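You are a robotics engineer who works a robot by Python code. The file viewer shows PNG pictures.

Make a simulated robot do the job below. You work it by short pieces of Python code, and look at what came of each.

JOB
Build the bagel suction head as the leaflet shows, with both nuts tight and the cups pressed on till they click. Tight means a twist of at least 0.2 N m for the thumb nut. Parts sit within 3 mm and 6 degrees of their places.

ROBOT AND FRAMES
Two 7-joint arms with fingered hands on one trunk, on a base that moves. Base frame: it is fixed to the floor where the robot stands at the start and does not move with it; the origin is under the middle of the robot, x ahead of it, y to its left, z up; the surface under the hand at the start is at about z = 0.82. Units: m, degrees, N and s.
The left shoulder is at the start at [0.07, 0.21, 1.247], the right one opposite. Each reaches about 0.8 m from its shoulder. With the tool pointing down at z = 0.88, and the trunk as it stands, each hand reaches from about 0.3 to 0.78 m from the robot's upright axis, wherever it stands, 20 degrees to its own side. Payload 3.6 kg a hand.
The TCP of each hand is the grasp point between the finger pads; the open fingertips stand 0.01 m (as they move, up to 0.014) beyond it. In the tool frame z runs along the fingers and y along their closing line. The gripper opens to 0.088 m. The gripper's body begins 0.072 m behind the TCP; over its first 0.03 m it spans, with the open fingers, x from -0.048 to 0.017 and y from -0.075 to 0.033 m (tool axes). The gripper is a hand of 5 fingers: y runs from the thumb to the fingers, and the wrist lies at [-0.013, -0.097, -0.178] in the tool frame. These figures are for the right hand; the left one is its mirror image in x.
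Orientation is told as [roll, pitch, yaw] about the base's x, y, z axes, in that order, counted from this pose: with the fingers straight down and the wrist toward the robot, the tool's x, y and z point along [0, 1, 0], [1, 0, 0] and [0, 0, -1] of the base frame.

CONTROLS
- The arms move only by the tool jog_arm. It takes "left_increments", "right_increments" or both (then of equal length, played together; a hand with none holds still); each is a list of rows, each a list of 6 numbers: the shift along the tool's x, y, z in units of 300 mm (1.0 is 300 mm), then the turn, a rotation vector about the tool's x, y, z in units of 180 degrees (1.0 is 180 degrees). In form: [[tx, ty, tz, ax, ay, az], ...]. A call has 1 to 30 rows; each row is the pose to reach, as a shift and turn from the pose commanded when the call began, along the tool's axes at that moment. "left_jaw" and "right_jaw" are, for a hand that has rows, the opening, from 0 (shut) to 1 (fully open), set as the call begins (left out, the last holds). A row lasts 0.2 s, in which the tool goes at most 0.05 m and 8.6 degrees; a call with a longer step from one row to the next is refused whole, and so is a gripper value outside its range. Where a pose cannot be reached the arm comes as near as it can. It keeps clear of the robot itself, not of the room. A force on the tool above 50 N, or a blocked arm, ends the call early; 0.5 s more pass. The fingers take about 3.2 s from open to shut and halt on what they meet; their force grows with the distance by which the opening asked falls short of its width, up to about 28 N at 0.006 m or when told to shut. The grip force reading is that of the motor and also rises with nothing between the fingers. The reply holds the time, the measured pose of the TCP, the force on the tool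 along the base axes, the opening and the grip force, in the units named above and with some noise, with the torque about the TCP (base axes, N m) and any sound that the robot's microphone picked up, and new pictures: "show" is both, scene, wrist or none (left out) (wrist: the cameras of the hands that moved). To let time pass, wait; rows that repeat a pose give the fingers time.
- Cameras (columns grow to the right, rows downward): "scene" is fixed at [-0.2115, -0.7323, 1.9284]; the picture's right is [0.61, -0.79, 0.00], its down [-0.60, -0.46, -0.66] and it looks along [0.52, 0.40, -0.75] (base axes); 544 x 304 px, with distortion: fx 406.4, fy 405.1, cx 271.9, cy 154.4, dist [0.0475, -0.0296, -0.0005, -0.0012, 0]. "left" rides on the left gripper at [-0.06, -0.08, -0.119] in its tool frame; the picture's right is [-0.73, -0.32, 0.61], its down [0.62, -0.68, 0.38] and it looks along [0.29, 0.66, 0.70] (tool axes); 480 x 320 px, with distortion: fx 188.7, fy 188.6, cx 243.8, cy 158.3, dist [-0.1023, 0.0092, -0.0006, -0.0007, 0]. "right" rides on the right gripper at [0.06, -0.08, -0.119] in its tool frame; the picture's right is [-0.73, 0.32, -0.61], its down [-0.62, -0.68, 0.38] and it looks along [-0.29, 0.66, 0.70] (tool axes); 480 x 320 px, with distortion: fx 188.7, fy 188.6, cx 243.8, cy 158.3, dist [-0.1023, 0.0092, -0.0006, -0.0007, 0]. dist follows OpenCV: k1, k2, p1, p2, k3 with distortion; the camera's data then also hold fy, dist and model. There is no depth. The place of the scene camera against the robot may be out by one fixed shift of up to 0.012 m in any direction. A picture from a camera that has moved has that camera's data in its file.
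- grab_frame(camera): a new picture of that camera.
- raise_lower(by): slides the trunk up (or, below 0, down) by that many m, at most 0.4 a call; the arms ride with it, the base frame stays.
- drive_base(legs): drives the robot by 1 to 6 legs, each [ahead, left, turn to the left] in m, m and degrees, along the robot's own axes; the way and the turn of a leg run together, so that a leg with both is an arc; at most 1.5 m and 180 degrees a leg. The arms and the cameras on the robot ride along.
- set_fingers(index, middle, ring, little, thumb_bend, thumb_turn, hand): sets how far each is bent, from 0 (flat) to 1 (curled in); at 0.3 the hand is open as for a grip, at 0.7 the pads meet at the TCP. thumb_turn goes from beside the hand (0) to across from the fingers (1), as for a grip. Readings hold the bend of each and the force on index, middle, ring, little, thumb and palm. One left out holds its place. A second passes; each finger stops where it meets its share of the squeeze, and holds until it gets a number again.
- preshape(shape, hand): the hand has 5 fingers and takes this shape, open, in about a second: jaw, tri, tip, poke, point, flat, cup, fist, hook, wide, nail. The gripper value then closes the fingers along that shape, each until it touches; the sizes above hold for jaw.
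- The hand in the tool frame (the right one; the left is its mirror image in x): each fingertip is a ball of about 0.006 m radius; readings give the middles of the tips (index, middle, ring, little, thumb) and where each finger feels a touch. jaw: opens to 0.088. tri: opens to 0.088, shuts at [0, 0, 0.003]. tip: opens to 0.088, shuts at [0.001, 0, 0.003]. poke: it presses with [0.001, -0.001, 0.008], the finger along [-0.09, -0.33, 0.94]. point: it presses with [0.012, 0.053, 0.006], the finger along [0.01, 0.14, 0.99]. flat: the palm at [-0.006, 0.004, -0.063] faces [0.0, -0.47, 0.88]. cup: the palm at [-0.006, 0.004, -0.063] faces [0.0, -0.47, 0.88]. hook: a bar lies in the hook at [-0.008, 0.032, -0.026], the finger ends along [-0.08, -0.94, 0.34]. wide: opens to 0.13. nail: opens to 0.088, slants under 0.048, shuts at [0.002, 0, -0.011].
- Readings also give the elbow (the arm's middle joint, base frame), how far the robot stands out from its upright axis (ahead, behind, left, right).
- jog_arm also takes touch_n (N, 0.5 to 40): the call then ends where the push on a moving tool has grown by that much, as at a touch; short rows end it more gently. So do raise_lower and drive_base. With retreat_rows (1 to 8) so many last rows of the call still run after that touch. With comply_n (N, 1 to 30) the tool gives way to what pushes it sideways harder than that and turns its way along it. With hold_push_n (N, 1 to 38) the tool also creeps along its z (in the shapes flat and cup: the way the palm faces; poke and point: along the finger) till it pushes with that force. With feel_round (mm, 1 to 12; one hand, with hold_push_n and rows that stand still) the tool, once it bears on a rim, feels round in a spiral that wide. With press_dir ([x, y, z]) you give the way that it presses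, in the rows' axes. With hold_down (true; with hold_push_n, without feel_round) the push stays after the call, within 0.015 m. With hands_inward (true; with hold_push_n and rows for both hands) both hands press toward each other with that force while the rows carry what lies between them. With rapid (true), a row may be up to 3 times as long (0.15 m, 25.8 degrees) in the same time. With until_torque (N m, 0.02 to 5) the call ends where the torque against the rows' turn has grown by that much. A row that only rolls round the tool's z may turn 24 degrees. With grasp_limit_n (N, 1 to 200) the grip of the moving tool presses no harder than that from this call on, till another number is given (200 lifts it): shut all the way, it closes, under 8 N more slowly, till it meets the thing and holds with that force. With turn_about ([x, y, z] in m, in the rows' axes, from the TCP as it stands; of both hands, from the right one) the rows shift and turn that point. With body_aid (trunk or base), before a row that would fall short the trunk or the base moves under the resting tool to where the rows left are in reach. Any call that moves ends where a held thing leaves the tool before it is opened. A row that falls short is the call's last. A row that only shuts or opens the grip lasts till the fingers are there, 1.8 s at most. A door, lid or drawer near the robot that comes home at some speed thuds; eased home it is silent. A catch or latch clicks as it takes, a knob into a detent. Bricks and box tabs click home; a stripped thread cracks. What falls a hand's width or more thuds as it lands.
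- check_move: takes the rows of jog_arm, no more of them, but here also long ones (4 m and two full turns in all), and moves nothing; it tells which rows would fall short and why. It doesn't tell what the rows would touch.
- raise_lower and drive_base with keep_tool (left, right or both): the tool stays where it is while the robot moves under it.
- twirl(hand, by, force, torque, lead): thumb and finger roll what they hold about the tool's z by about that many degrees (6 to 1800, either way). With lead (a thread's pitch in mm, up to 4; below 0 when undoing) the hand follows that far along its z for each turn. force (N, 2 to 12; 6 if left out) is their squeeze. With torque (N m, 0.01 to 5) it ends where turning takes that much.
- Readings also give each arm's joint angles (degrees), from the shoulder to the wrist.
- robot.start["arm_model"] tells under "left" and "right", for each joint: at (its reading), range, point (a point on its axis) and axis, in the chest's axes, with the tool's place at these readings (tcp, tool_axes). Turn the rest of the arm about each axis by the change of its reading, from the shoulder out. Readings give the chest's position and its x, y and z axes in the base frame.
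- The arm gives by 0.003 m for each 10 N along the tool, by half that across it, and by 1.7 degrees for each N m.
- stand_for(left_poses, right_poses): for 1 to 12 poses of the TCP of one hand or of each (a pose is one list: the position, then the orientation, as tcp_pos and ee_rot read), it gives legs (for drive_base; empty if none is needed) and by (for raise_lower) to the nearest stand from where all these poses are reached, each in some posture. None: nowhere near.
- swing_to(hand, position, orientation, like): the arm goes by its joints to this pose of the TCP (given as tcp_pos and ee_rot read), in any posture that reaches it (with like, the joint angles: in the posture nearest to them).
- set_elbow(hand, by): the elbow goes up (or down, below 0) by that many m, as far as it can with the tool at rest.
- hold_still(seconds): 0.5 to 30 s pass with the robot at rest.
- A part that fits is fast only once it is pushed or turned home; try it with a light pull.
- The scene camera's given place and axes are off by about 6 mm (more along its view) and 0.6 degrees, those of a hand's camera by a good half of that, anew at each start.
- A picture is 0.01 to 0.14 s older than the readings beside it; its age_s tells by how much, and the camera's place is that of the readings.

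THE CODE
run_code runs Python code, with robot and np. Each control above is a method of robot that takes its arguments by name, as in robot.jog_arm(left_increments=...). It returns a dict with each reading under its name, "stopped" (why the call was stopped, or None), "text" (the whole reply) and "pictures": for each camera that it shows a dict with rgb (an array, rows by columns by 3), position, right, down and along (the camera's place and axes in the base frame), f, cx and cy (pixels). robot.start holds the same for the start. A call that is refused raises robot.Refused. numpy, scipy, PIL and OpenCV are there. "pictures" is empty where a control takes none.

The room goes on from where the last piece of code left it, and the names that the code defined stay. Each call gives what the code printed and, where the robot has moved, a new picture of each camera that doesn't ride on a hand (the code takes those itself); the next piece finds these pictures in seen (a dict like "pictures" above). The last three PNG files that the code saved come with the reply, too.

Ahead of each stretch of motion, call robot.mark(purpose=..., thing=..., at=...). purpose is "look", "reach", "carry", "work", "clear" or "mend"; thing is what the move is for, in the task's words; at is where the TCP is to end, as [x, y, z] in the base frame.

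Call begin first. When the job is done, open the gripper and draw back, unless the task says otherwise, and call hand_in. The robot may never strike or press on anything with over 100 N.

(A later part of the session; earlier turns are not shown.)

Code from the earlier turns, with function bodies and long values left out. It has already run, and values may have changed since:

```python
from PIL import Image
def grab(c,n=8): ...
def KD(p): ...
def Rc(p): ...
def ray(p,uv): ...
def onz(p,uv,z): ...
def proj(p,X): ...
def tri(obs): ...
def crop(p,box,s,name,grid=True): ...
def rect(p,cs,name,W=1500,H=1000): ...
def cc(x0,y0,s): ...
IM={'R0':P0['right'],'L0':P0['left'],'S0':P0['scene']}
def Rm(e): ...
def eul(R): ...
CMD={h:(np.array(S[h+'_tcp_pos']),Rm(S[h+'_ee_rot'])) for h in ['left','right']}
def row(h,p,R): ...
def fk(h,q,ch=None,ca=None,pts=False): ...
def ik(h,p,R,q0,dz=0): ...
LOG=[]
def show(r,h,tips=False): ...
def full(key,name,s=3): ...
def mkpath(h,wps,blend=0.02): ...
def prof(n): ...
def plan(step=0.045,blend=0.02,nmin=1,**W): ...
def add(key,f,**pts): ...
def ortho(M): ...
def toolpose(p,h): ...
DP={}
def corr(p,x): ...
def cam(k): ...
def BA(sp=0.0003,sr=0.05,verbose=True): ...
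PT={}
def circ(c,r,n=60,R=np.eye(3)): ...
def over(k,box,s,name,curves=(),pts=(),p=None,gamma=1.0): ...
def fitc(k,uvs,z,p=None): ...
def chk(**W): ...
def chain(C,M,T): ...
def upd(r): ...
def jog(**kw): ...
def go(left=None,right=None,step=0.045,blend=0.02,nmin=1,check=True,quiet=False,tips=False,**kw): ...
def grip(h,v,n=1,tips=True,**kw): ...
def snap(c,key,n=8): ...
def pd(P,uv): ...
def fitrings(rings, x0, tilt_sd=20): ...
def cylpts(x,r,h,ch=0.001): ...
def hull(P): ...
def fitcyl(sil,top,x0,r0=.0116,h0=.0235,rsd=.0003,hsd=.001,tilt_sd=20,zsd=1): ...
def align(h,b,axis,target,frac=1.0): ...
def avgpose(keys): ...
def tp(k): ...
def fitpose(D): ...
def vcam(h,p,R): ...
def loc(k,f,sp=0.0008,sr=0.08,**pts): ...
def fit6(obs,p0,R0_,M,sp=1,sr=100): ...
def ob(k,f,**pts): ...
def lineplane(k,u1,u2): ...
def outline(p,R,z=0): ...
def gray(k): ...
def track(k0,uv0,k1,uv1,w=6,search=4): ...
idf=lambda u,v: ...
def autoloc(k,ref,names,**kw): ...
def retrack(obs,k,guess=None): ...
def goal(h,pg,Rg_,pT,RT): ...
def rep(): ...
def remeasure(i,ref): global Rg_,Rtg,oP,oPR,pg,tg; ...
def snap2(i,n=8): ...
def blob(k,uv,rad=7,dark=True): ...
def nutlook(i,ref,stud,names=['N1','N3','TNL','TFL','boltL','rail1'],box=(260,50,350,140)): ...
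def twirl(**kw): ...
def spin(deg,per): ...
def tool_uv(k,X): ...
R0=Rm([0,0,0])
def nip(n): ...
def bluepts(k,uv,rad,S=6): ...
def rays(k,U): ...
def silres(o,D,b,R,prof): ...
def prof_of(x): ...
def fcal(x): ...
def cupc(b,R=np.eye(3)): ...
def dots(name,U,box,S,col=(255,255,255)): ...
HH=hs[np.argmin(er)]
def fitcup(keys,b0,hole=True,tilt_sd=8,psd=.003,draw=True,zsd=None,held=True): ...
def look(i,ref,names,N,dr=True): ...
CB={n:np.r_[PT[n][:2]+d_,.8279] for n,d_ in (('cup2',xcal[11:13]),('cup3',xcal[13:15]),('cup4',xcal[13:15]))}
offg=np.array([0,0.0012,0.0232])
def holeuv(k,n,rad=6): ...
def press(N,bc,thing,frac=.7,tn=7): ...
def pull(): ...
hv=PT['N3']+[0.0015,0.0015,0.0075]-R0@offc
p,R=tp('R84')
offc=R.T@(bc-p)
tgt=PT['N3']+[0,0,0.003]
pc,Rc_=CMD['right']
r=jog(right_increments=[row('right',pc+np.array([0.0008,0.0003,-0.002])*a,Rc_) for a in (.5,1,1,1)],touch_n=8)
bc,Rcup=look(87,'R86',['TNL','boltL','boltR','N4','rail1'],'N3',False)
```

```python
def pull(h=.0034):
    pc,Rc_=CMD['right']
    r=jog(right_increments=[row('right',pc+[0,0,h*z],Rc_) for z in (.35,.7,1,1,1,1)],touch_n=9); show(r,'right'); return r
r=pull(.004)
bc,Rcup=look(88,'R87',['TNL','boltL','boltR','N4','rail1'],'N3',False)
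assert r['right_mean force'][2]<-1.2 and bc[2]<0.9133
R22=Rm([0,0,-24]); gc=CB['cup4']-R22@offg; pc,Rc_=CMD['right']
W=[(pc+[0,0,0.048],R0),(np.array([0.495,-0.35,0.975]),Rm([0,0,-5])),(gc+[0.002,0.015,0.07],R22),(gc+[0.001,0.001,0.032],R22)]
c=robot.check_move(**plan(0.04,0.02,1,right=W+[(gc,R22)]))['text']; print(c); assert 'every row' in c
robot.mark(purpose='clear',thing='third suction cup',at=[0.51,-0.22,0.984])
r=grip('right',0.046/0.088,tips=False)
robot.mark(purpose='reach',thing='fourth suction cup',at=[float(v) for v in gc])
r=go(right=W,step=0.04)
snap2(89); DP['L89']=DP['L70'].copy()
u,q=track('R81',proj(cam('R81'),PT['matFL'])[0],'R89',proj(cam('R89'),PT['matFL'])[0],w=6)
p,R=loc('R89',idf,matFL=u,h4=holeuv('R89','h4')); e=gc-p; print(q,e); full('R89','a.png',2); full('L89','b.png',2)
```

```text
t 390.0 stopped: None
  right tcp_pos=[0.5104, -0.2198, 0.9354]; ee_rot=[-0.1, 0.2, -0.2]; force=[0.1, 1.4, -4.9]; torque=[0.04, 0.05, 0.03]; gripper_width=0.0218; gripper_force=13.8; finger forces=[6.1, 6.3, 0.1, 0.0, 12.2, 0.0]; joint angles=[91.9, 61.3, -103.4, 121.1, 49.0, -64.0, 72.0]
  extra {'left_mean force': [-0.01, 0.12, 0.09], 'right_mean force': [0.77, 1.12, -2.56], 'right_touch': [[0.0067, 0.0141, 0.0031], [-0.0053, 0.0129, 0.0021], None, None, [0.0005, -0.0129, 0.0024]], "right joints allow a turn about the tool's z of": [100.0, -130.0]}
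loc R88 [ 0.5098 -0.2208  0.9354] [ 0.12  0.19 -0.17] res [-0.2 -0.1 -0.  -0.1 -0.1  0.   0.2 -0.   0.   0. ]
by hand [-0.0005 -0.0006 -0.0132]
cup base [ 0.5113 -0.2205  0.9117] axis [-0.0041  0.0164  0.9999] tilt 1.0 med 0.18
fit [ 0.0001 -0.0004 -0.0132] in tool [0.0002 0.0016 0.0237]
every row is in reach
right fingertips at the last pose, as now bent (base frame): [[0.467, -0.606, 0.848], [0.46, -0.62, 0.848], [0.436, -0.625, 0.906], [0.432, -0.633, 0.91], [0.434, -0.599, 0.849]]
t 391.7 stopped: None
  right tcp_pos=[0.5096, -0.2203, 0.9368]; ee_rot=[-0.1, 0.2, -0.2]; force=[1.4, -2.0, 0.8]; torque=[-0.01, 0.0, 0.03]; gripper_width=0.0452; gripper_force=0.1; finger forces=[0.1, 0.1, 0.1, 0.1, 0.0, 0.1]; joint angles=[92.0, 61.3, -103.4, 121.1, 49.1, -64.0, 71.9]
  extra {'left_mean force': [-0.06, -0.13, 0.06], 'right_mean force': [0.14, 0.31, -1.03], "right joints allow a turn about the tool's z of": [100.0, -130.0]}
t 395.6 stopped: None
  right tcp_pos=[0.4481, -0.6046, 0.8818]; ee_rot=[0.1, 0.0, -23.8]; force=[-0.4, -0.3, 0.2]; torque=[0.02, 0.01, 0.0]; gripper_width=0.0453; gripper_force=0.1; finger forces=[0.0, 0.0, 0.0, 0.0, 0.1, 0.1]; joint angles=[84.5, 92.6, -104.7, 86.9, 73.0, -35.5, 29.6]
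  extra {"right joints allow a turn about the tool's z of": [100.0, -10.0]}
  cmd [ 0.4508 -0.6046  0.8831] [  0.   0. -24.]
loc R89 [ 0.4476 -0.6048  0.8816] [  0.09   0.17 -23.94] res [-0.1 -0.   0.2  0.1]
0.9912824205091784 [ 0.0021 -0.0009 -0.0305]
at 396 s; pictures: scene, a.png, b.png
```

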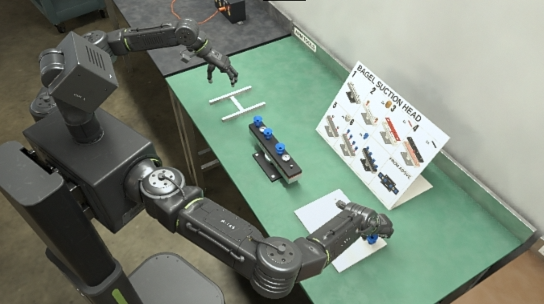

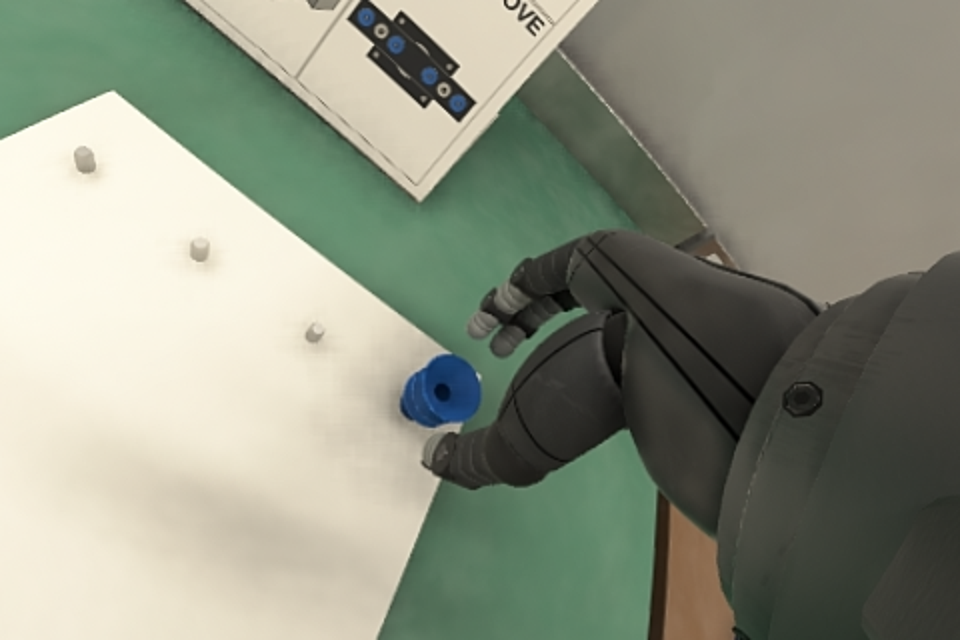

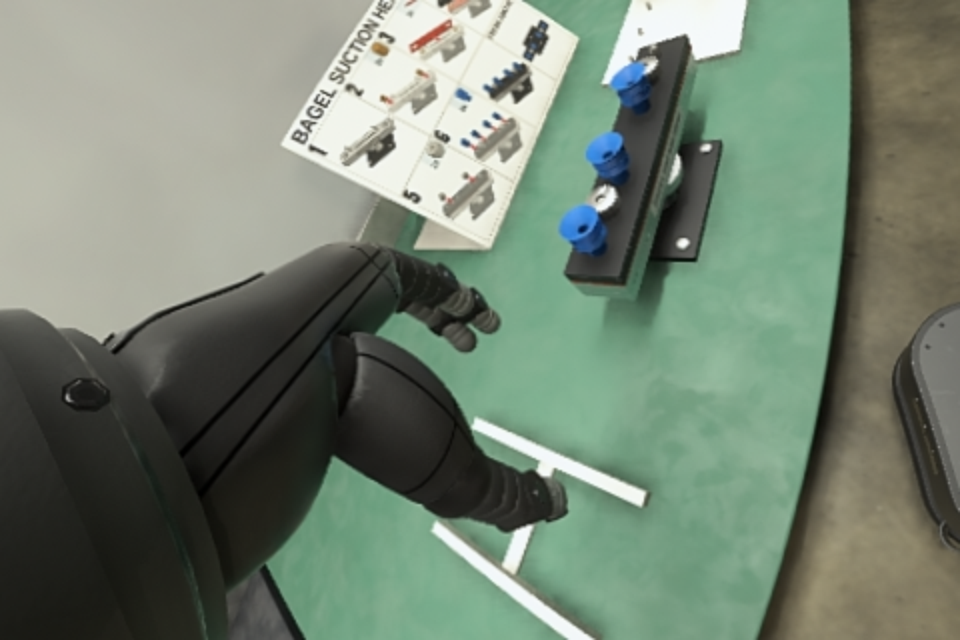

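```python
pc,Rc_=CMD['right']; t=pc+e*[.8,.8,1]+[0,-0.0005,-0.001]
r=go(right=[(t,R22)],step=0.012,right_jaw=0.040/0.088)
snap('right','R90'); PT['peg3']=CB['cup3']+[0,0,.005]
def tk(a,b,n,w=7):
    u,q=track(a,proj(cam(a),PT[n])[0],b,proj(cam(b),PT[n])[0],w=w); print(n,round(q,2),end='; '); return u
p,R=loc('R90',idf,matFL=tk('R89','R90','matFL'),h4=holeuv('R90','h4',7)); e=gc-p; print(e)
assert np.linalg.norm(e)<.004
pc,Rc_=CMD['right']
r=jog(right_increments=[row('right',pc+e*.75,Rc_)]*5,right_jaw=0.0175/0.088,grasp_limit_n=14); show(r,'right',True)
snap('right','R91')
p,R=loc('R91',idf,**{n:tk('R90','R91',n) for n in ['matFL','peg2','peg3']})
bc,Rcup=fitcup(['R91'],CB['cup4'],zsd=.0002); offc=R.T@(bc-p); axc=R.T@Rcup[:,2]; print(offc,axc)
```

```text
t 397.0 stopped: None
  right tcp_pos=[0.4523, -0.6064, 0.8516]; ee_rot=[0.1, 0.0, -23.8]; force=[0.4, 0.4, -0.5]; torque=[-0.01, 0.03, -0.01]; gripper_width=0.0396; gripper_force=0.0; finger forces=[0.0, 0.0, 0.0, 0.0, 0.0, 0.1]; joint angles=[81.0, 89.6, -107.1, 83.3, 72.8, -29.7, 31.5]
  extra {"right joints allow a turn about the tool's z of": [110.0, 0.0]}
  cmd [ 0.4525 -0.6058  0.8516] [  0.   0. -24.]
matFL 1.0; loc R90 [ 0.4506 -0.6072  0.8507] [  0.13   0.05 -23.87] res [ 0.   0.1 -0.   0. ]
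[-0.0008  0.0016  0.0004]
t 398.5 stopped: None
  right tcp_pos=[0.4493, -0.606, 0.8521]; ee_rot=[0.1, 0.0, -23.8]; force=[0.4, -0.2, 0.0]; torque=[-0.04, -0.02, 0.0]; gripper_width=0.024; gripper_force=11.3; finger forces=[4.5, 4.3, 0.0, 0.1, 8.0, 0.1]; joint angles=[81.0, 89.9, -107.0, 83.9, 72.2, -29.9, 32.1]; fingertips=[[0.0069, 0.0171, 0.0029], [-0.0073, 0.0165, 0.0029], [-0.0198, -0.006, -0.0497], [-0.0299, -0.0066, -0.0558], [-0.0002, -0.0183, 0.0025]]; bend=[0.61, 0.6, 0.98, 0.99, 0.59, 1.0]
  extra {'left_mean force': [-0.23, -0.12, 0.06], 'right_mean force': [0.22, -0.2, 0.06], 'right_touch': [[0.0059, 0.0136, 0.003], [-0.0059, 0.0132, 0.0021], None, None, [-0.0006, -0.0149, 0.0016]], "right joints allow a turn about the tool's z of": [110.0, 0.0]}
matFL 1.0; peg2 0.98; peg3 0.98; loc R91 [ 0.4499 -0.6057  0.8514] [  0.05   0.11 -23.91] res [-0.1 -0.1  0.   0.1 -0.   0.1]
cup base [ 0.4509 -0.6061  0.828 ] axis [-0.0134 -0.0052  0.9999] tilt 0.8 med 0.13
[-0.0001  0.0011  0.0234] [-0.0093 -0.012  -0.9999]
at 399 s; pictures: scene, a.png
```

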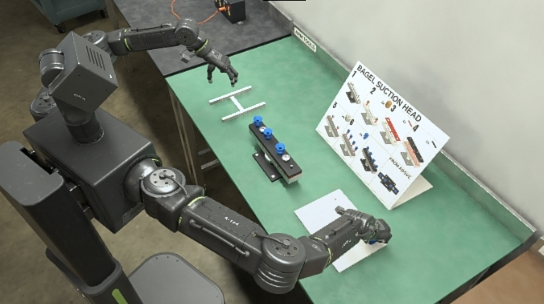

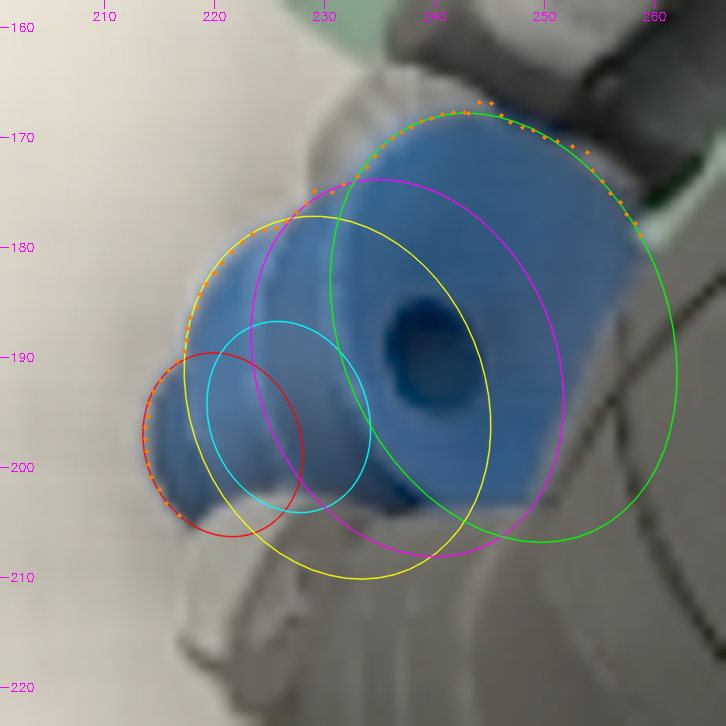

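```python
pc,Rc_=CMD['right']
hv=PT['N4']+[0.0,0.0008,0.008]-R0@offc; print(hv)
robot.mark(purpose='carry',thing='fourth suction cup',at=[float(hv[0]),float(hv[1]),0.935])
r=go(right=[(pc+[0,0,0.055],Rc_),(np.array([0.482,-0.40,0.966]),Rm([0,0,-7])),(hv+[-0.001,-0.010,0.024],R0),(hv,R0)],step=0.04,tips=True)
for i in '123': PT['c'+i]=np.r_[PT['N'+i][:2],0.9121+HH]
bc,Rcup=look(92,'R84',['boltL','boltR','c2','TNR'],'N4'); full('R92','c.png',2)
```

```text
[ 0.4841 -0.284   0.9561]
t 401.7 stopped: None
  right tcp_pos=[0.4802, -0.2841, 0.9556]; ee_rot=[0.1, 0.3, -0.2]; force=[-0.5, -0.3, -0.2]; torque=[0.0, 0.0, -0.04]; gripper_width=0.0223; gripper_force=14.2; finger forces=[6.1, 5.3, 0.1, 0.0, 11.5, 0.1]; joint angles=[84.6, 75.5, -91.5, 125.4, 54.0, -63.4, 59.1]; fingertips=[[0.007, 0.0161, 0.0028], [-0.0082, 0.0172, 0.003], [-0.0214, -0.0042, -0.0548], [-0.0308, -0.0055, -0.059], [0.0001, -0.0168, 0.0025]]; bend=[0.61, 0.6, 1.0, 1.0, 0.59, 1.0]
  extra {'right_touch': [[0.0064, 0.0125, 0.0028], [-0.0073, 0.014, 0.0029], None, None, [-0.0011, -0.0133, 0.0027]], "right joints allow a turn about the tool's z of": [80.0, -130.0]}
  cmd [ 0.4841 -0.284   0.9561] [ 0.  0. -0.]
  lost c2 0.68
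  lost TNR 0.9
loc R92 [ 0.4815 -0.2841  0.9559] [ 0.19  0.31 -0.13] res [-0.1 -0.2  0.1  0.1]
by hand [-0.0027  0.0008  0.0078]
cup base [ 0.4823 -0.2845  0.9328] axis [-0.0014 -0.0052  1.    ] tilt 0.3 med 0.2
fit [-0.0029  0.0004  0.0081] in tool [-0.0005  0.0009  0.0231]
at 402 s; pictures: scene, a.png, b.png, c.png
```

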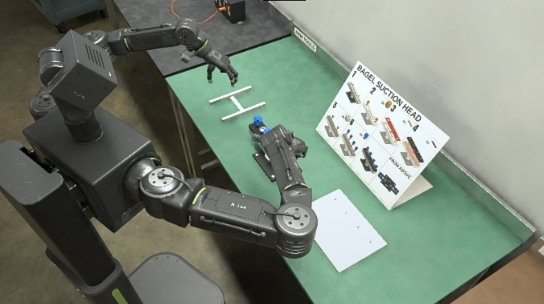

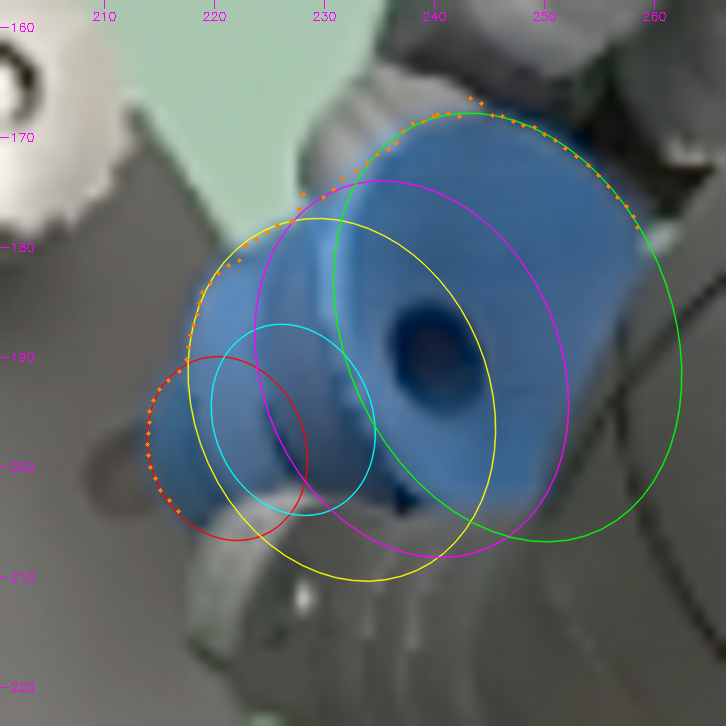

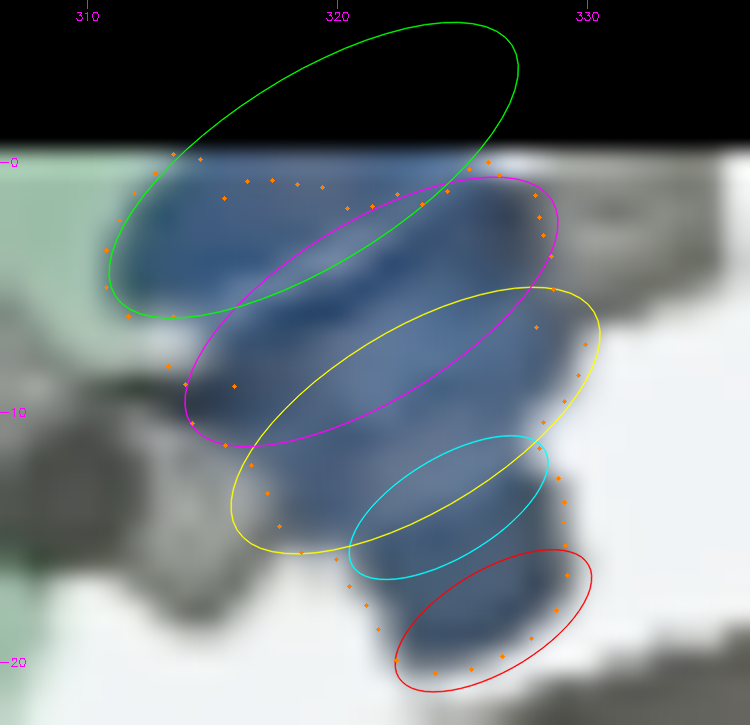

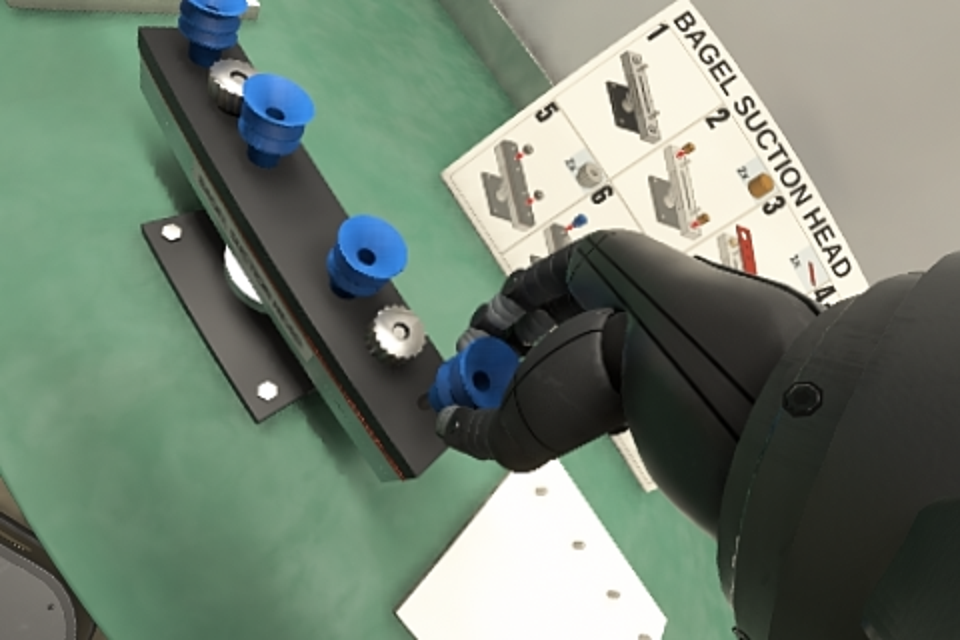

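```python
p,R=loc('R92',idf,boltL=tk('R84','R92','boltL',8),boltR=tk('R84','R92','boltR',8),c3=holeuv('R92','c3',7))
bc,Rcup=fitcup(['R92','L92'],p+R@offc,draw=False); offc=R.T@(bc-p); print(bc-PT['N4'])
tgt=PT['N4']+[0,0,0.003]; tgt[:2]+=0.25*(bc-tgt)[:2]
pc,Rc_=CMD['right']
r=go(right=[(pc+tgt-bc,Rc_)],step=0.003)
NM=['boltL','boltR','c3','TNR','SR']
bc,Rcup=look(93,'R92',NM,'N4')
if np.linalg.norm((bc-PT['N4'])[:2])<0.0013:
    r=press('N4',bc+[0,0,.0015],'fourth suction cup',tn=9)
    bc,Rcup=look(94,'R92',NM,'N4')
```

```text
boltL 0.96; boltR 0.97; loc R92 [ 0.4817 -0.2842  0.9565] [ 0.18  0.32 -0.12] res [-0.2  0.  -0.   0.3  0.3 -0.4]
cup base [ 0.4824 -0.2845  0.9335] axis [-0.0012 -0.0052  1.    ] tilt 0.3 med 0.17
[-0.0028  0.0004  0.0087]
t 402.7 stopped: None
  right tcp_pos=[0.4851, -0.2838, 0.9512]; ee_rot=[0.2, 0.3, -0.2]; force=[0.0, 0.1, 0.0]; torque=[-0.02, 0.03, -0.01]; gripper_width=0.0223; gripper_force=13.5; finger forces=[6.3, 5.2, 0.0, 0.0, 11.5, 0.0]; joint angles=[83.8, 75.0, -91.7, 124.7, 53.2, -62.5, 59.4]
  extra {'right_touch': [[0.0058, 0.0126, 0.0026], [-0.0072, 0.0135, 0.0025], None, None, [-0.0015, -0.0132, 0.0019]], "right joints allow a turn about the tool's z of": [90.0, -130.0]}
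  cmd [ 0.4862 -0.2843  0.9504] [ 0.  0. -0.]
loc R93 [ 0.4844 -0.2838  0.9503] [ 0.24  0.34 -0.17] res [ 0.   0.  -0.1 -0.  -0.  -0.   0.1  0.  -0.1  0.1]
by hand [-0.0001  0.0007  0.0025]
cup base [ 0.485  -0.2842  0.9272] axis [ 0.0033 -0.0069  1.    ] tilt 0.4 med 0.14
fit [-0.0002  0.0007  0.0025] in tool [-0.0005  0.0008  0.0231]
t 405.3 stopped: None
  right tcp_pos=[0.4849, -0.2843, 0.9358]; ee_rot=[0.3, 0.0, -0.3]; force=[-1.5, 0.6, 5.4]; torque=[-0.01, -0.04, 0.03]; gripper_width=0.0212; gripper_force=14.1; finger forces=[7.1, 6.0, 0.0, 0.0, 13.0, 0.1]; joint angles=[86.7, 74.6, -97.6, 123.9, 51.2, -59.9, 61.2]
  extra {'right_touch': [[0.0064, 0.0128, 0.0032], [-0.0062, 0.0129, 0.003], None, None, [-0.0008, -0.0132, 0.0023]], "right joints allow a turn about the tool's z of": [90.0, -130.0], 'heard': 'snap'}
  cmd [ 0.4863 -0.2848  0.9322] [0. 0. 0.]
loc R94 [ 0.4848 -0.2843  0.9348] [ 0.2   0.09 -0.2 ] res [-0.1  0.1 -0.   0.  -0.2 -0.2  0.1 -0.   0.1  0.2]
by hand [ 0.0005  0.0002 -0.0129]
cup base [ 0.4853 -0.285   0.9116] axis [0.0066 0.0033 1.    ] tilt 0.4 med 0.17
fit [ 0.0001 -0.0001 -0.0131] in tool [-0.0008  0.0005  0.0232]
at 405 s; pictures: scene, a.png, b.png
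```

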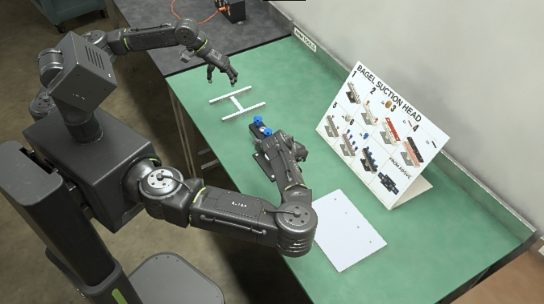

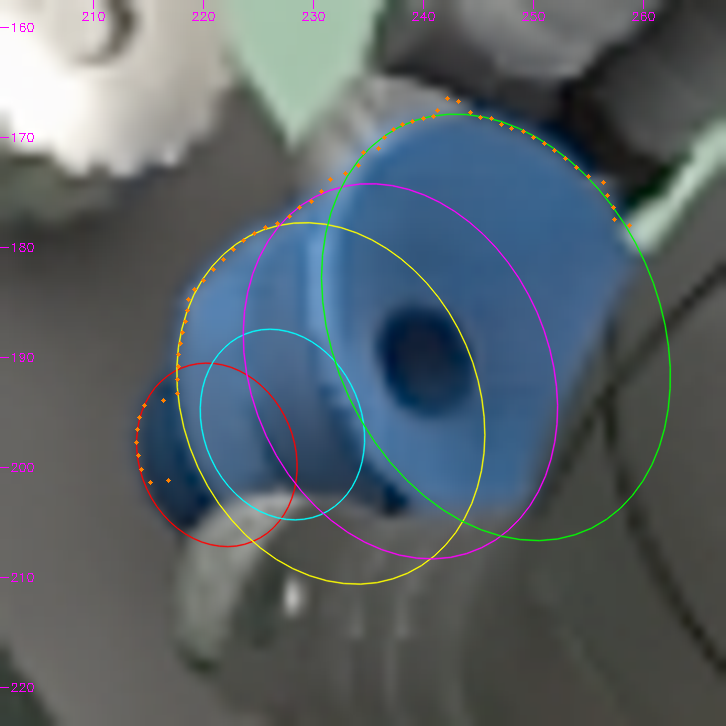

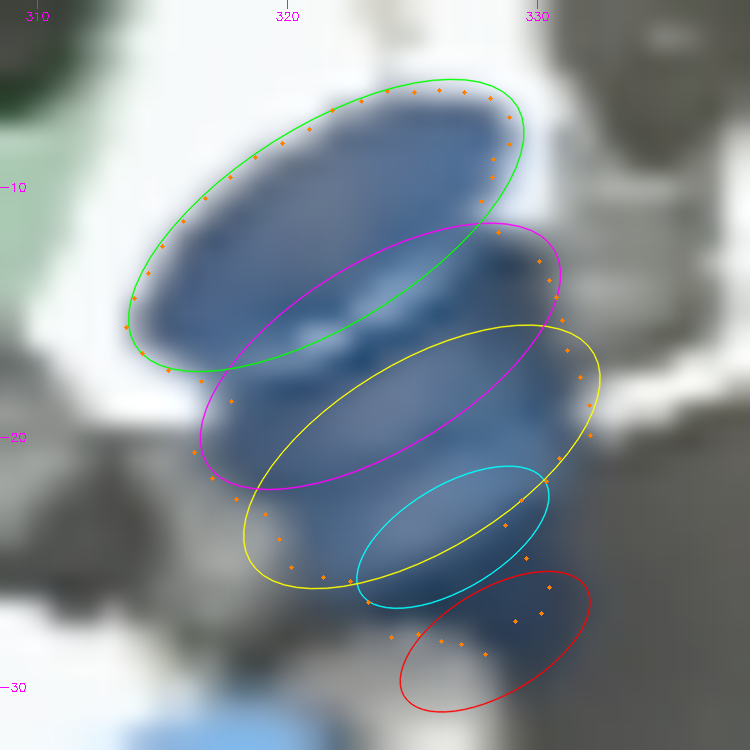

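```python
r=pull(.0044)
bc,Rcup=look(95,'R94',NM,'N4',False)
assert r['right_mean force'][2]<-1.2 and bc[2]<0.9133
pc,Rc_=CMD['right']
for end,yw in (([0.50,-0.39,1.04],0),([0.50,-0.39,1.04],10),([0.51,-0.40,1.01],0),([0.50,-0.42,0.985],0)):
    W=[(pc+[0,0,0.05],R0),(np.array(end),Rm([0,0,yw]))]
    c=robot.check_move(**plan(0.03,0.02,1,right=W))['text']; print(end,yw,c[:200])
    if 'every row' in c: break
assert 'every row' in c
robot.mark(purpose='clear',thing='fourth suction cup',at=end)
r=grip('right',0.05/0.088,tips=False)
r=go(right=W,step=0.03,right_jaw=0.8)
snap2(96); DP['L96']=DP['L70'].copy(); full('R96','a.png',3); full('L96','b.png',3)
snap('scene','S96'); crop(IM['S96'],(190,70,420,280),5,'c.png',grid=False)
```

```text
t 406.7 stopped: None
  right tcp_pos=[0.486, -0.2833, 0.9361]; ee_rot=[0.3, 0.3, -0.2]; force=[-2.2, 0.9, -5.3]; torque=[0.01, -0.05, -0.03]; gripper_width=0.0206; gripper_force=13.9; finger forces=[6.5, 5.3, 0.0, 0.1, 12.7, 0.1]; joint angles=[86.8, 74.6, -97.3, 124.1, 51.5, -60.3, 61.1]
  extra {'left_mean force': [-0.1, 0.12, -0.21], 'right_mean force': [-1.24, 0.27, -3.7], 'right_touch': [[0.0065, 0.0129, 0.0037], [-0.0061, 0.0129, 0.003], None, None, [-0.001, -0.0135, 0.0017]], "right joints allow a turn about the tool's z of": [90.0, -130.0]}
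loc R95 [ 0.4851 -0.2842  0.9358] [ 0.2   0.37 -0.21] res [ 0.1 -0.2  0.   0.   0.1  0.1  0.1  0.2 -0.1 -0. ]
by hand [ 0.0007  0.0003 -0.012 ]
cup base [ 0.4849 -0.2852  0.9118] axis [0.0189 0.0152 0.9997] tilt 1.4 med 0.21
fit [-0.0003 -0.0004 -0.013 ] in tool [-0.0011 -0.0001  0.024 ]
[0.5, -0.39, 1.04] 0 every row is in reach
right fingertips at the last pose, as now bent (base frame): [[0.515, -0.384, 1.037], [0.516, -0.398, 1.037], [0.495, -0.412, 1.095], [0.494, -0.422, 1.099], [0.481, -0.391, 1.03
t 409.0 stopped: None
  right tcp_pos=[0.4865, -0.2831, 0.9363]; ee_rot=[0.3, 0.3, -0.2]; force=[-0.5, 0.1, 0.7]; torque=[-0.03, 0.02, 0.0]; gripper_width=0.0491; gripper_force=0.0; finger forces=[0.0, 0.0, 0.1, 0.1, 0.0, 0.0]; joint angles=[86.8, 74.5, -97.3, 124.0, 51.5, -60.3, 61.0]
  extra {'left_mean force': [0.01, -0.03, -0.02], 'right_mean force': [-0.32, -0.24, -0.59], "right joints allow a turn about the tool's z of": [90.0, -130.0]}
t 411.4 stopped: None
  right tcp_pos=[0.4984, -0.3914, 1.0415]; ee_rot=[0.1, 0.1, -0.1]; force=[-0.2, -0.2, -0.1]; torque=[0.0, 0.01, -0.01]; gripper_width=0.0692; gripper_force=0.0; finger forces=[0.0, 0.0, 0.1, 0.1, 0.1, 0.0]; joint angles=[95.3, 84.2, -86.3, 111.9, 75.7, -65.6, 30.9]
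  extra {"right joints allow a turn about the tool's z of": [30.0, -70.0]}
  cmd [ 0.5  -0.39  1.04] [-0.  0.  0.]
at 411 s; pictures: scene, a.png, b.png, c.png
```

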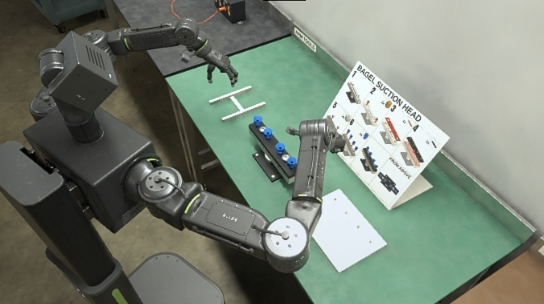

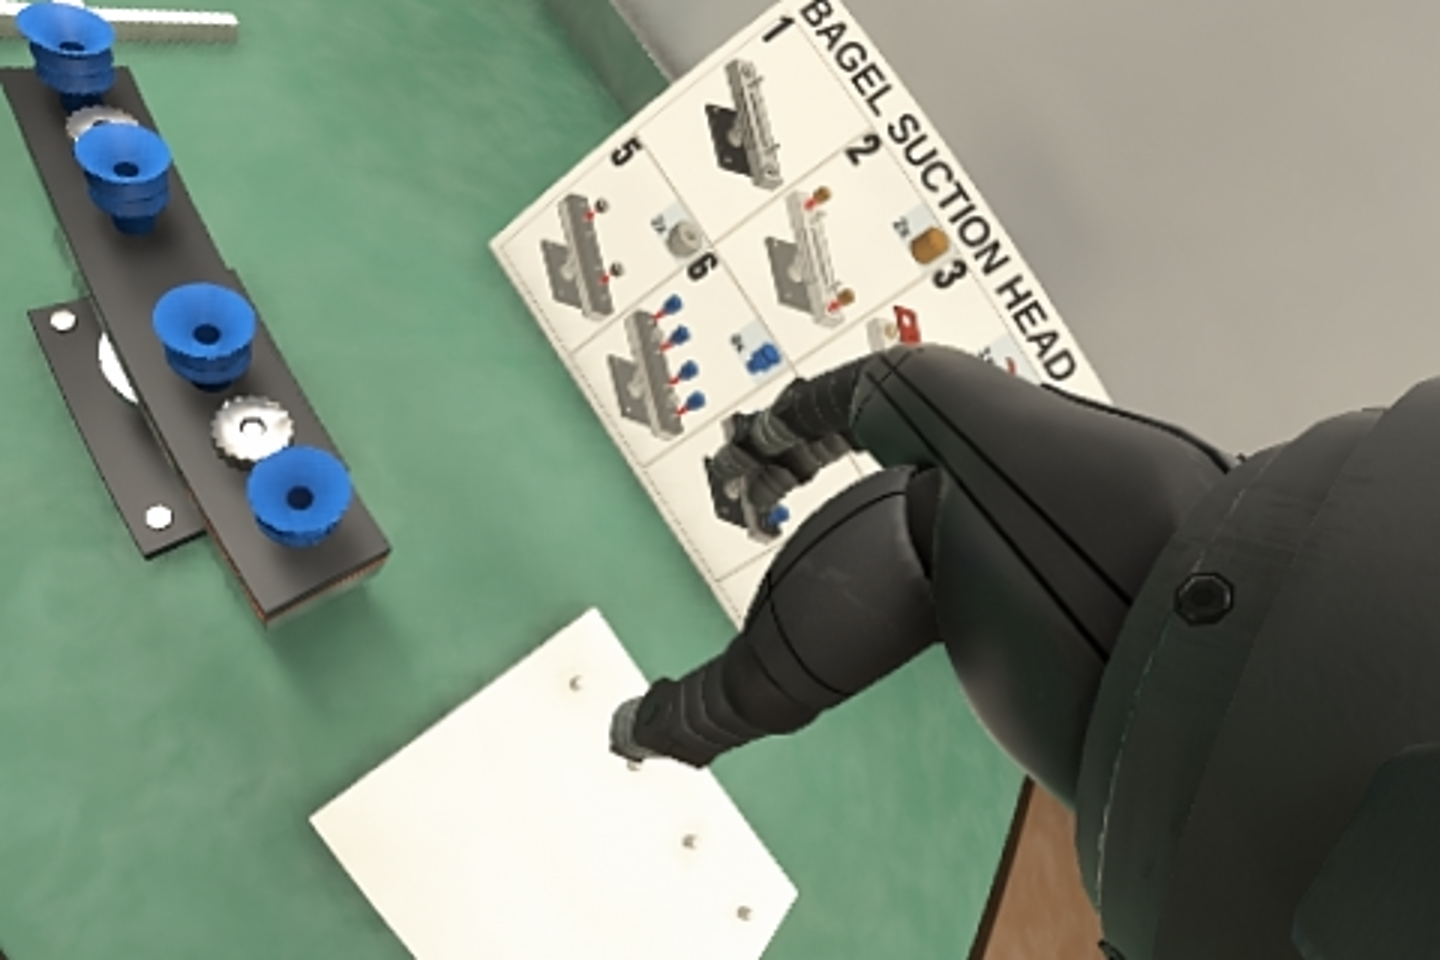

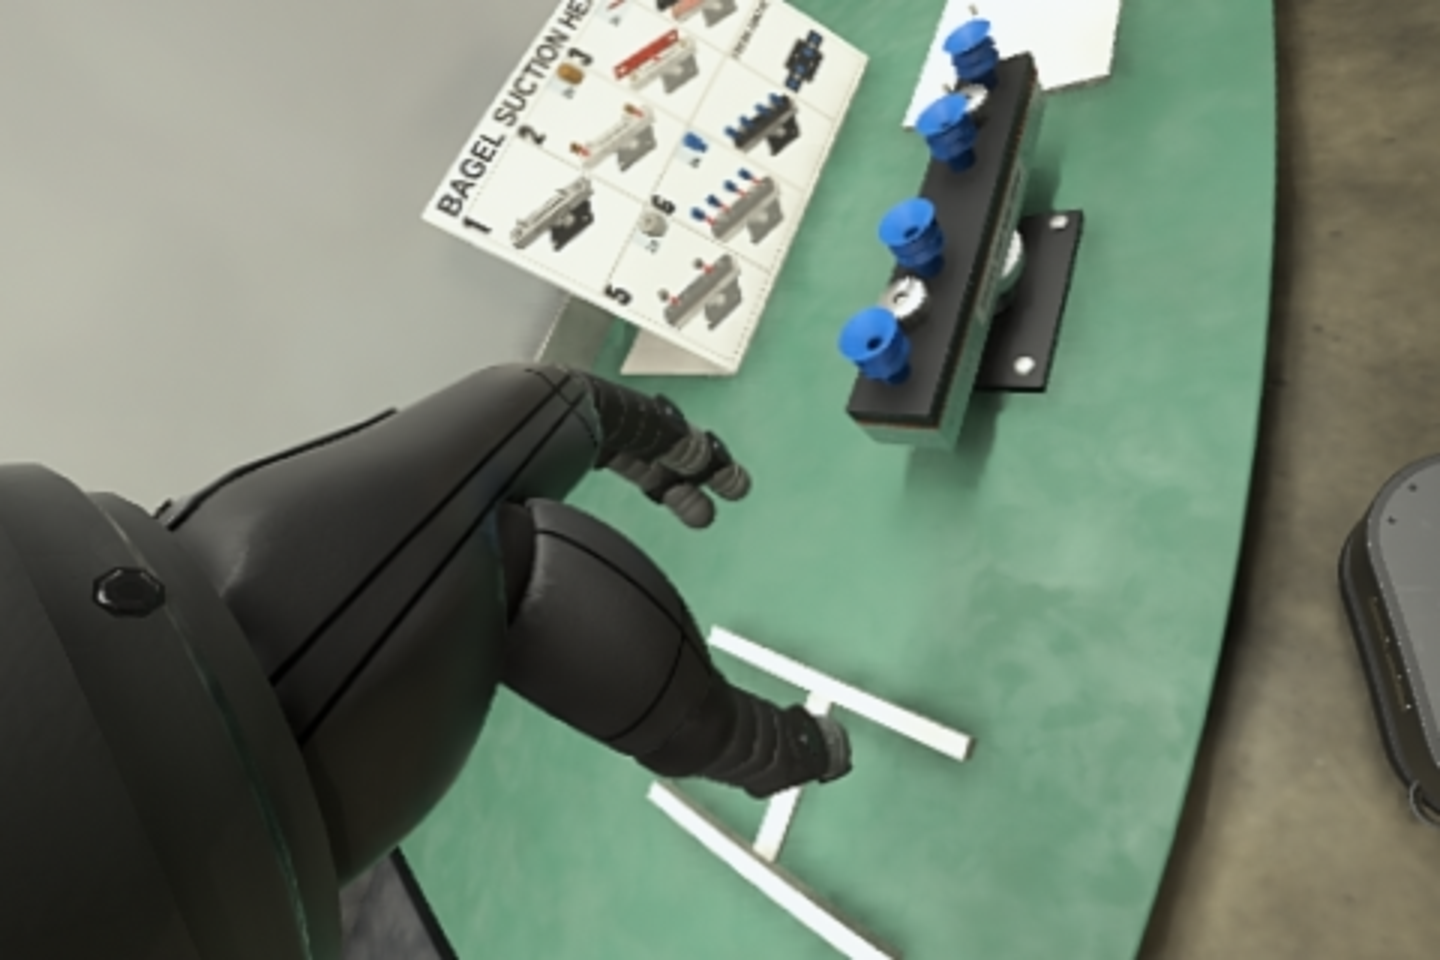

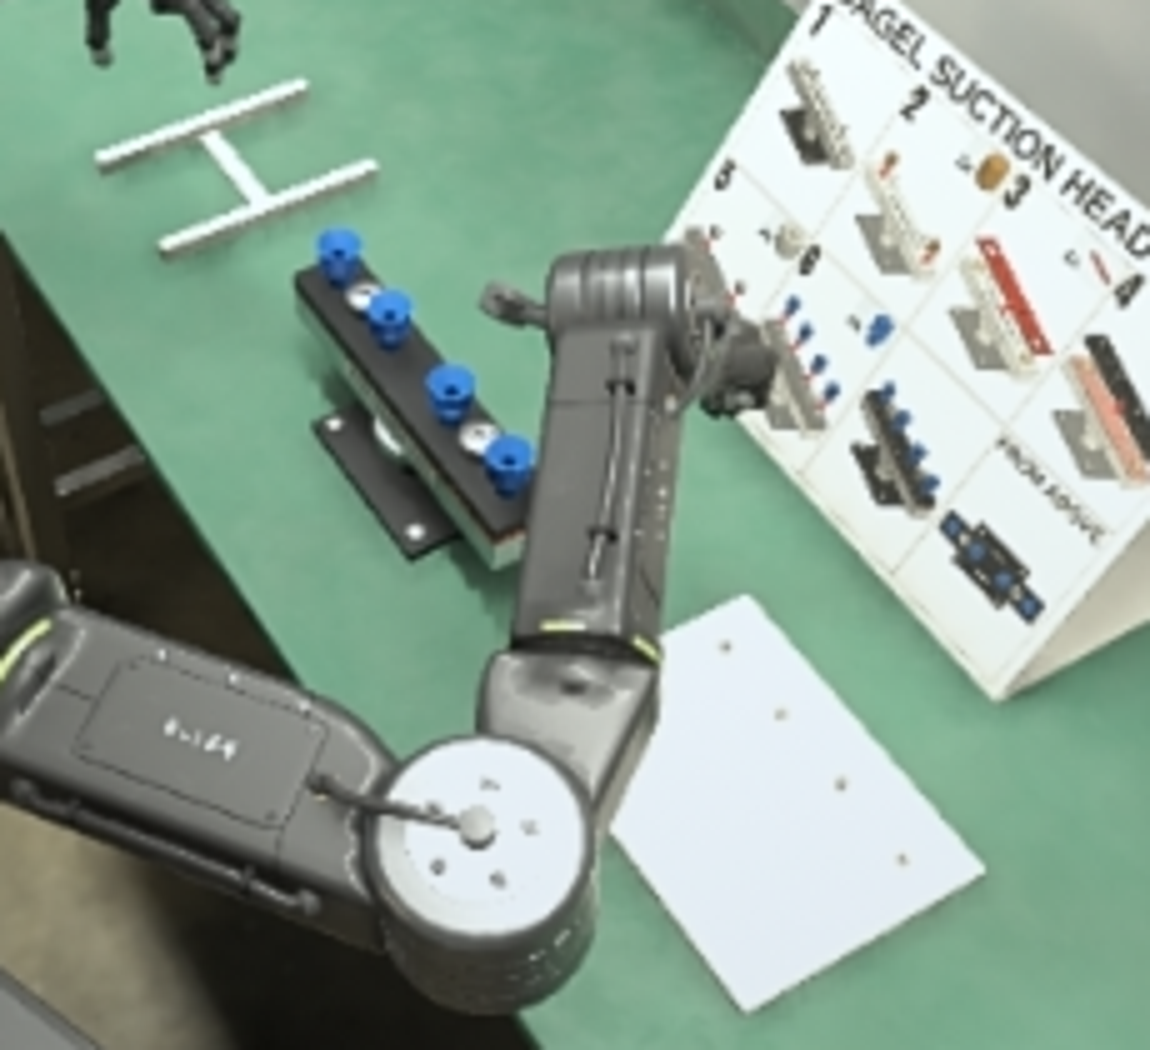

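```python
p,R=loc('R96',idf,boltL=tk('R92','R96','boltL',8),boltR=tk('R92','R96','boltR',8),matFL=tk('R74','R96','matFL',6),matNL=tk('R66','R96','matNL',6))
for n in ['N1','N2','N3','N4']:
    b0=np.r_[PT[n][:2],0.9121]; b_,R_=fitcup(['R96','L96'],b0,hole=False,held=False,draw=False); print(n,((b_-b0)*1000).round(1))
over('R96',(0,0,150,220),5,'a.png',sum([cupc(np.r_[PT[n][:2],0.9121]) for n in ['N1','N2','N3','N4']],[]),gamma=.7)
s0=robot.start['pictures']['scene']['rgb']; Image.fromarray(np.vstack([s0,IM['S96']['rgb']])).resize((1088,1216),Image.BICUBIC).save('b.png')
print([(l.get('time'),l['heard']) for l in LOG if 'heard' in l])
```

```text
boltL 0.9; boltR 0.93; matFL 0.97; matNL 0.99; loc R96 [ 0.4975 -0.392   1.041 ] [ 0.08  0.1  -0.  ] res [-0.2 -0.  -0.2  0.4 -0.   0.1  0.5 -0.6]
cup base [ 0.5677 -0.0813  0.9116] axis [0.0027 0.0101 0.9999] tilt 0.6 med 0.29
N1 [ 0.7 -0.1 -0.5]
cup base [ 0.5418 -0.1453  0.9118] axis [-0.0169 -0.0181  0.9997] tilt 1.4 med 0.21
N2 [ 1.1  1.  -0.3]
cup base [ 0.5134 -0.2178  0.9125] axis [-0.072  -0.0821  0.994 ] tilt 6.3 med 0.24
N3 [2.2 2.3 0.4]
cup base [ 0.4846 -0.2846  0.9119] axis [ 0.0303 -0.012   0.9995] tilt 1.9 med 0.23
N4 [-0.5  0.3 -0.2]
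[(349.8, 'snap'), (368.7, 'snap'), (388.5, 'snap'), (405.3, 'snap')]
at 411 s; pictures: a.png, b.png
```

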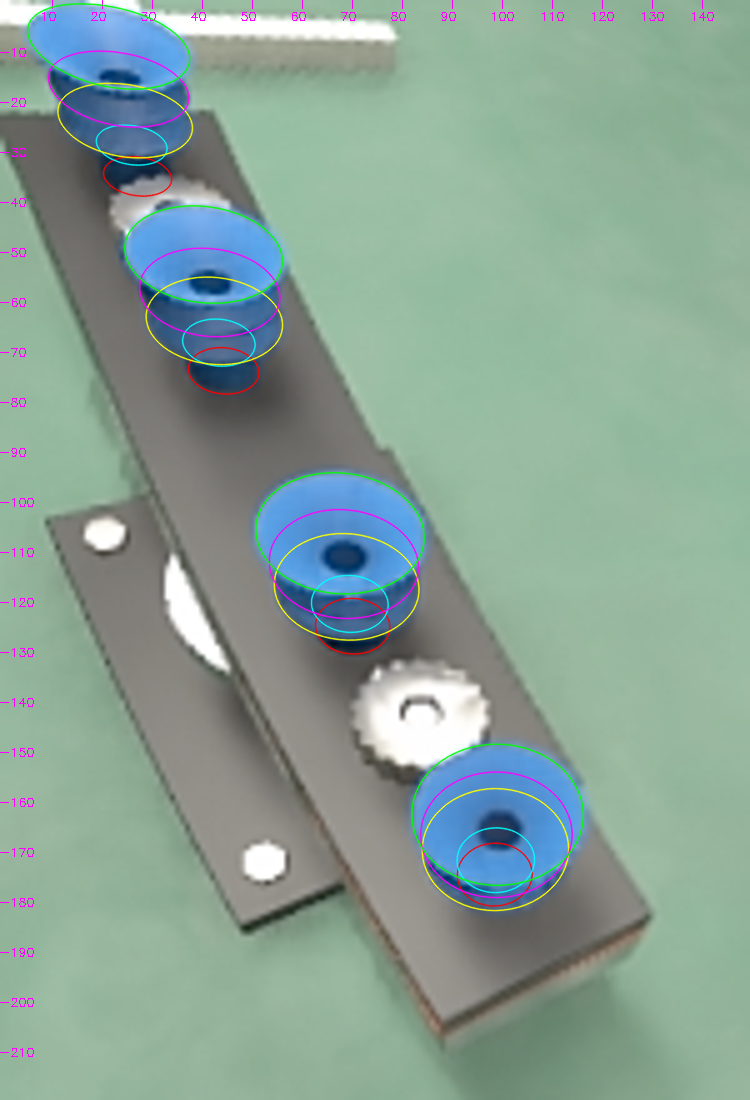

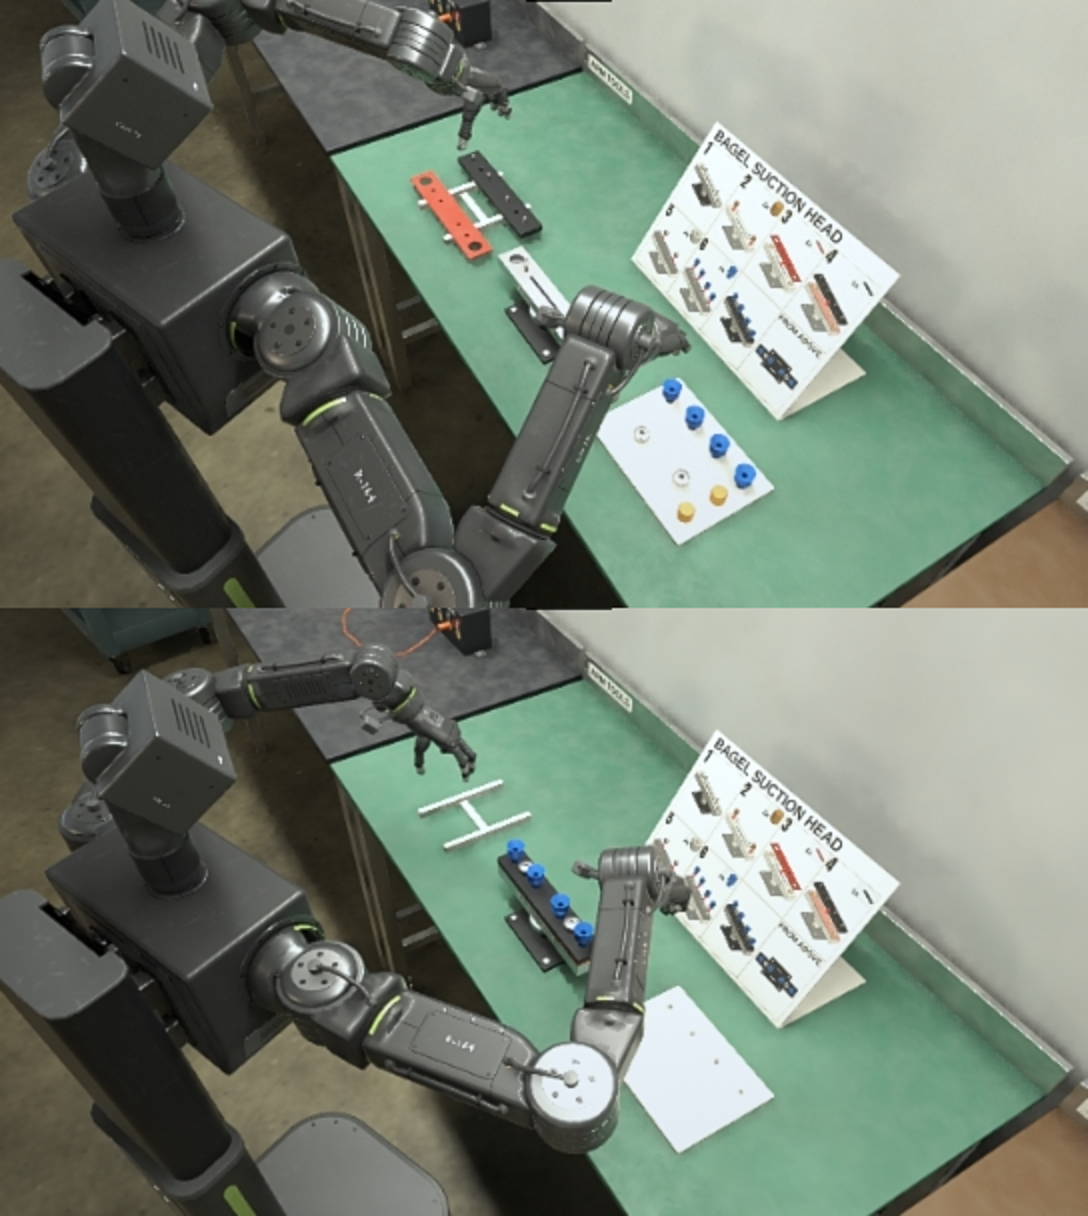

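```python
b0=np.r_[PT['N3'][:2],0.9121]
b_,R_=fitcup(['R93','R95','R96','L96'],b0,hole=True,held=False,draw=False); print(((b_-b0)*1000).round(1))
X,er=tri([(cam(k),holeuv(k,'c3',7)) for k in ['R92','R93','R95','R96']]); print(((X-PT['c3'])*1000).round(1),er)
u=proj(cam('R95'),b0+[0,0,.02])[0].astype(int); over('R95',(u[0]-35,u[1]-35,u[0]+35,u[1]+35),11,'a.png',cupc(b0),gamma=.6)
u=proj(cam('L96'),b0+[0,0,.02])[0].astype(int); over('L96',(u[0]-45,0,u[0]+30,135),7,'b.png',sum([cupc(np.r_[PT[n][:2],0.9121]) for n in ['N1','N2','N3','N4']],[]),gamma=.6)
```

```text
cup base [ 0.5119 -0.2192  0.912 ] axis [-0.0175 -0.0229  0.9996] tilt 1.6 med 0.24
[ 0.6  0.9 -0.1]
[ 0.4  0.1 -1.2] [0.0, 0.1, 0.1, 0.1]
at 411 s; pictures: a.png, b.png
```

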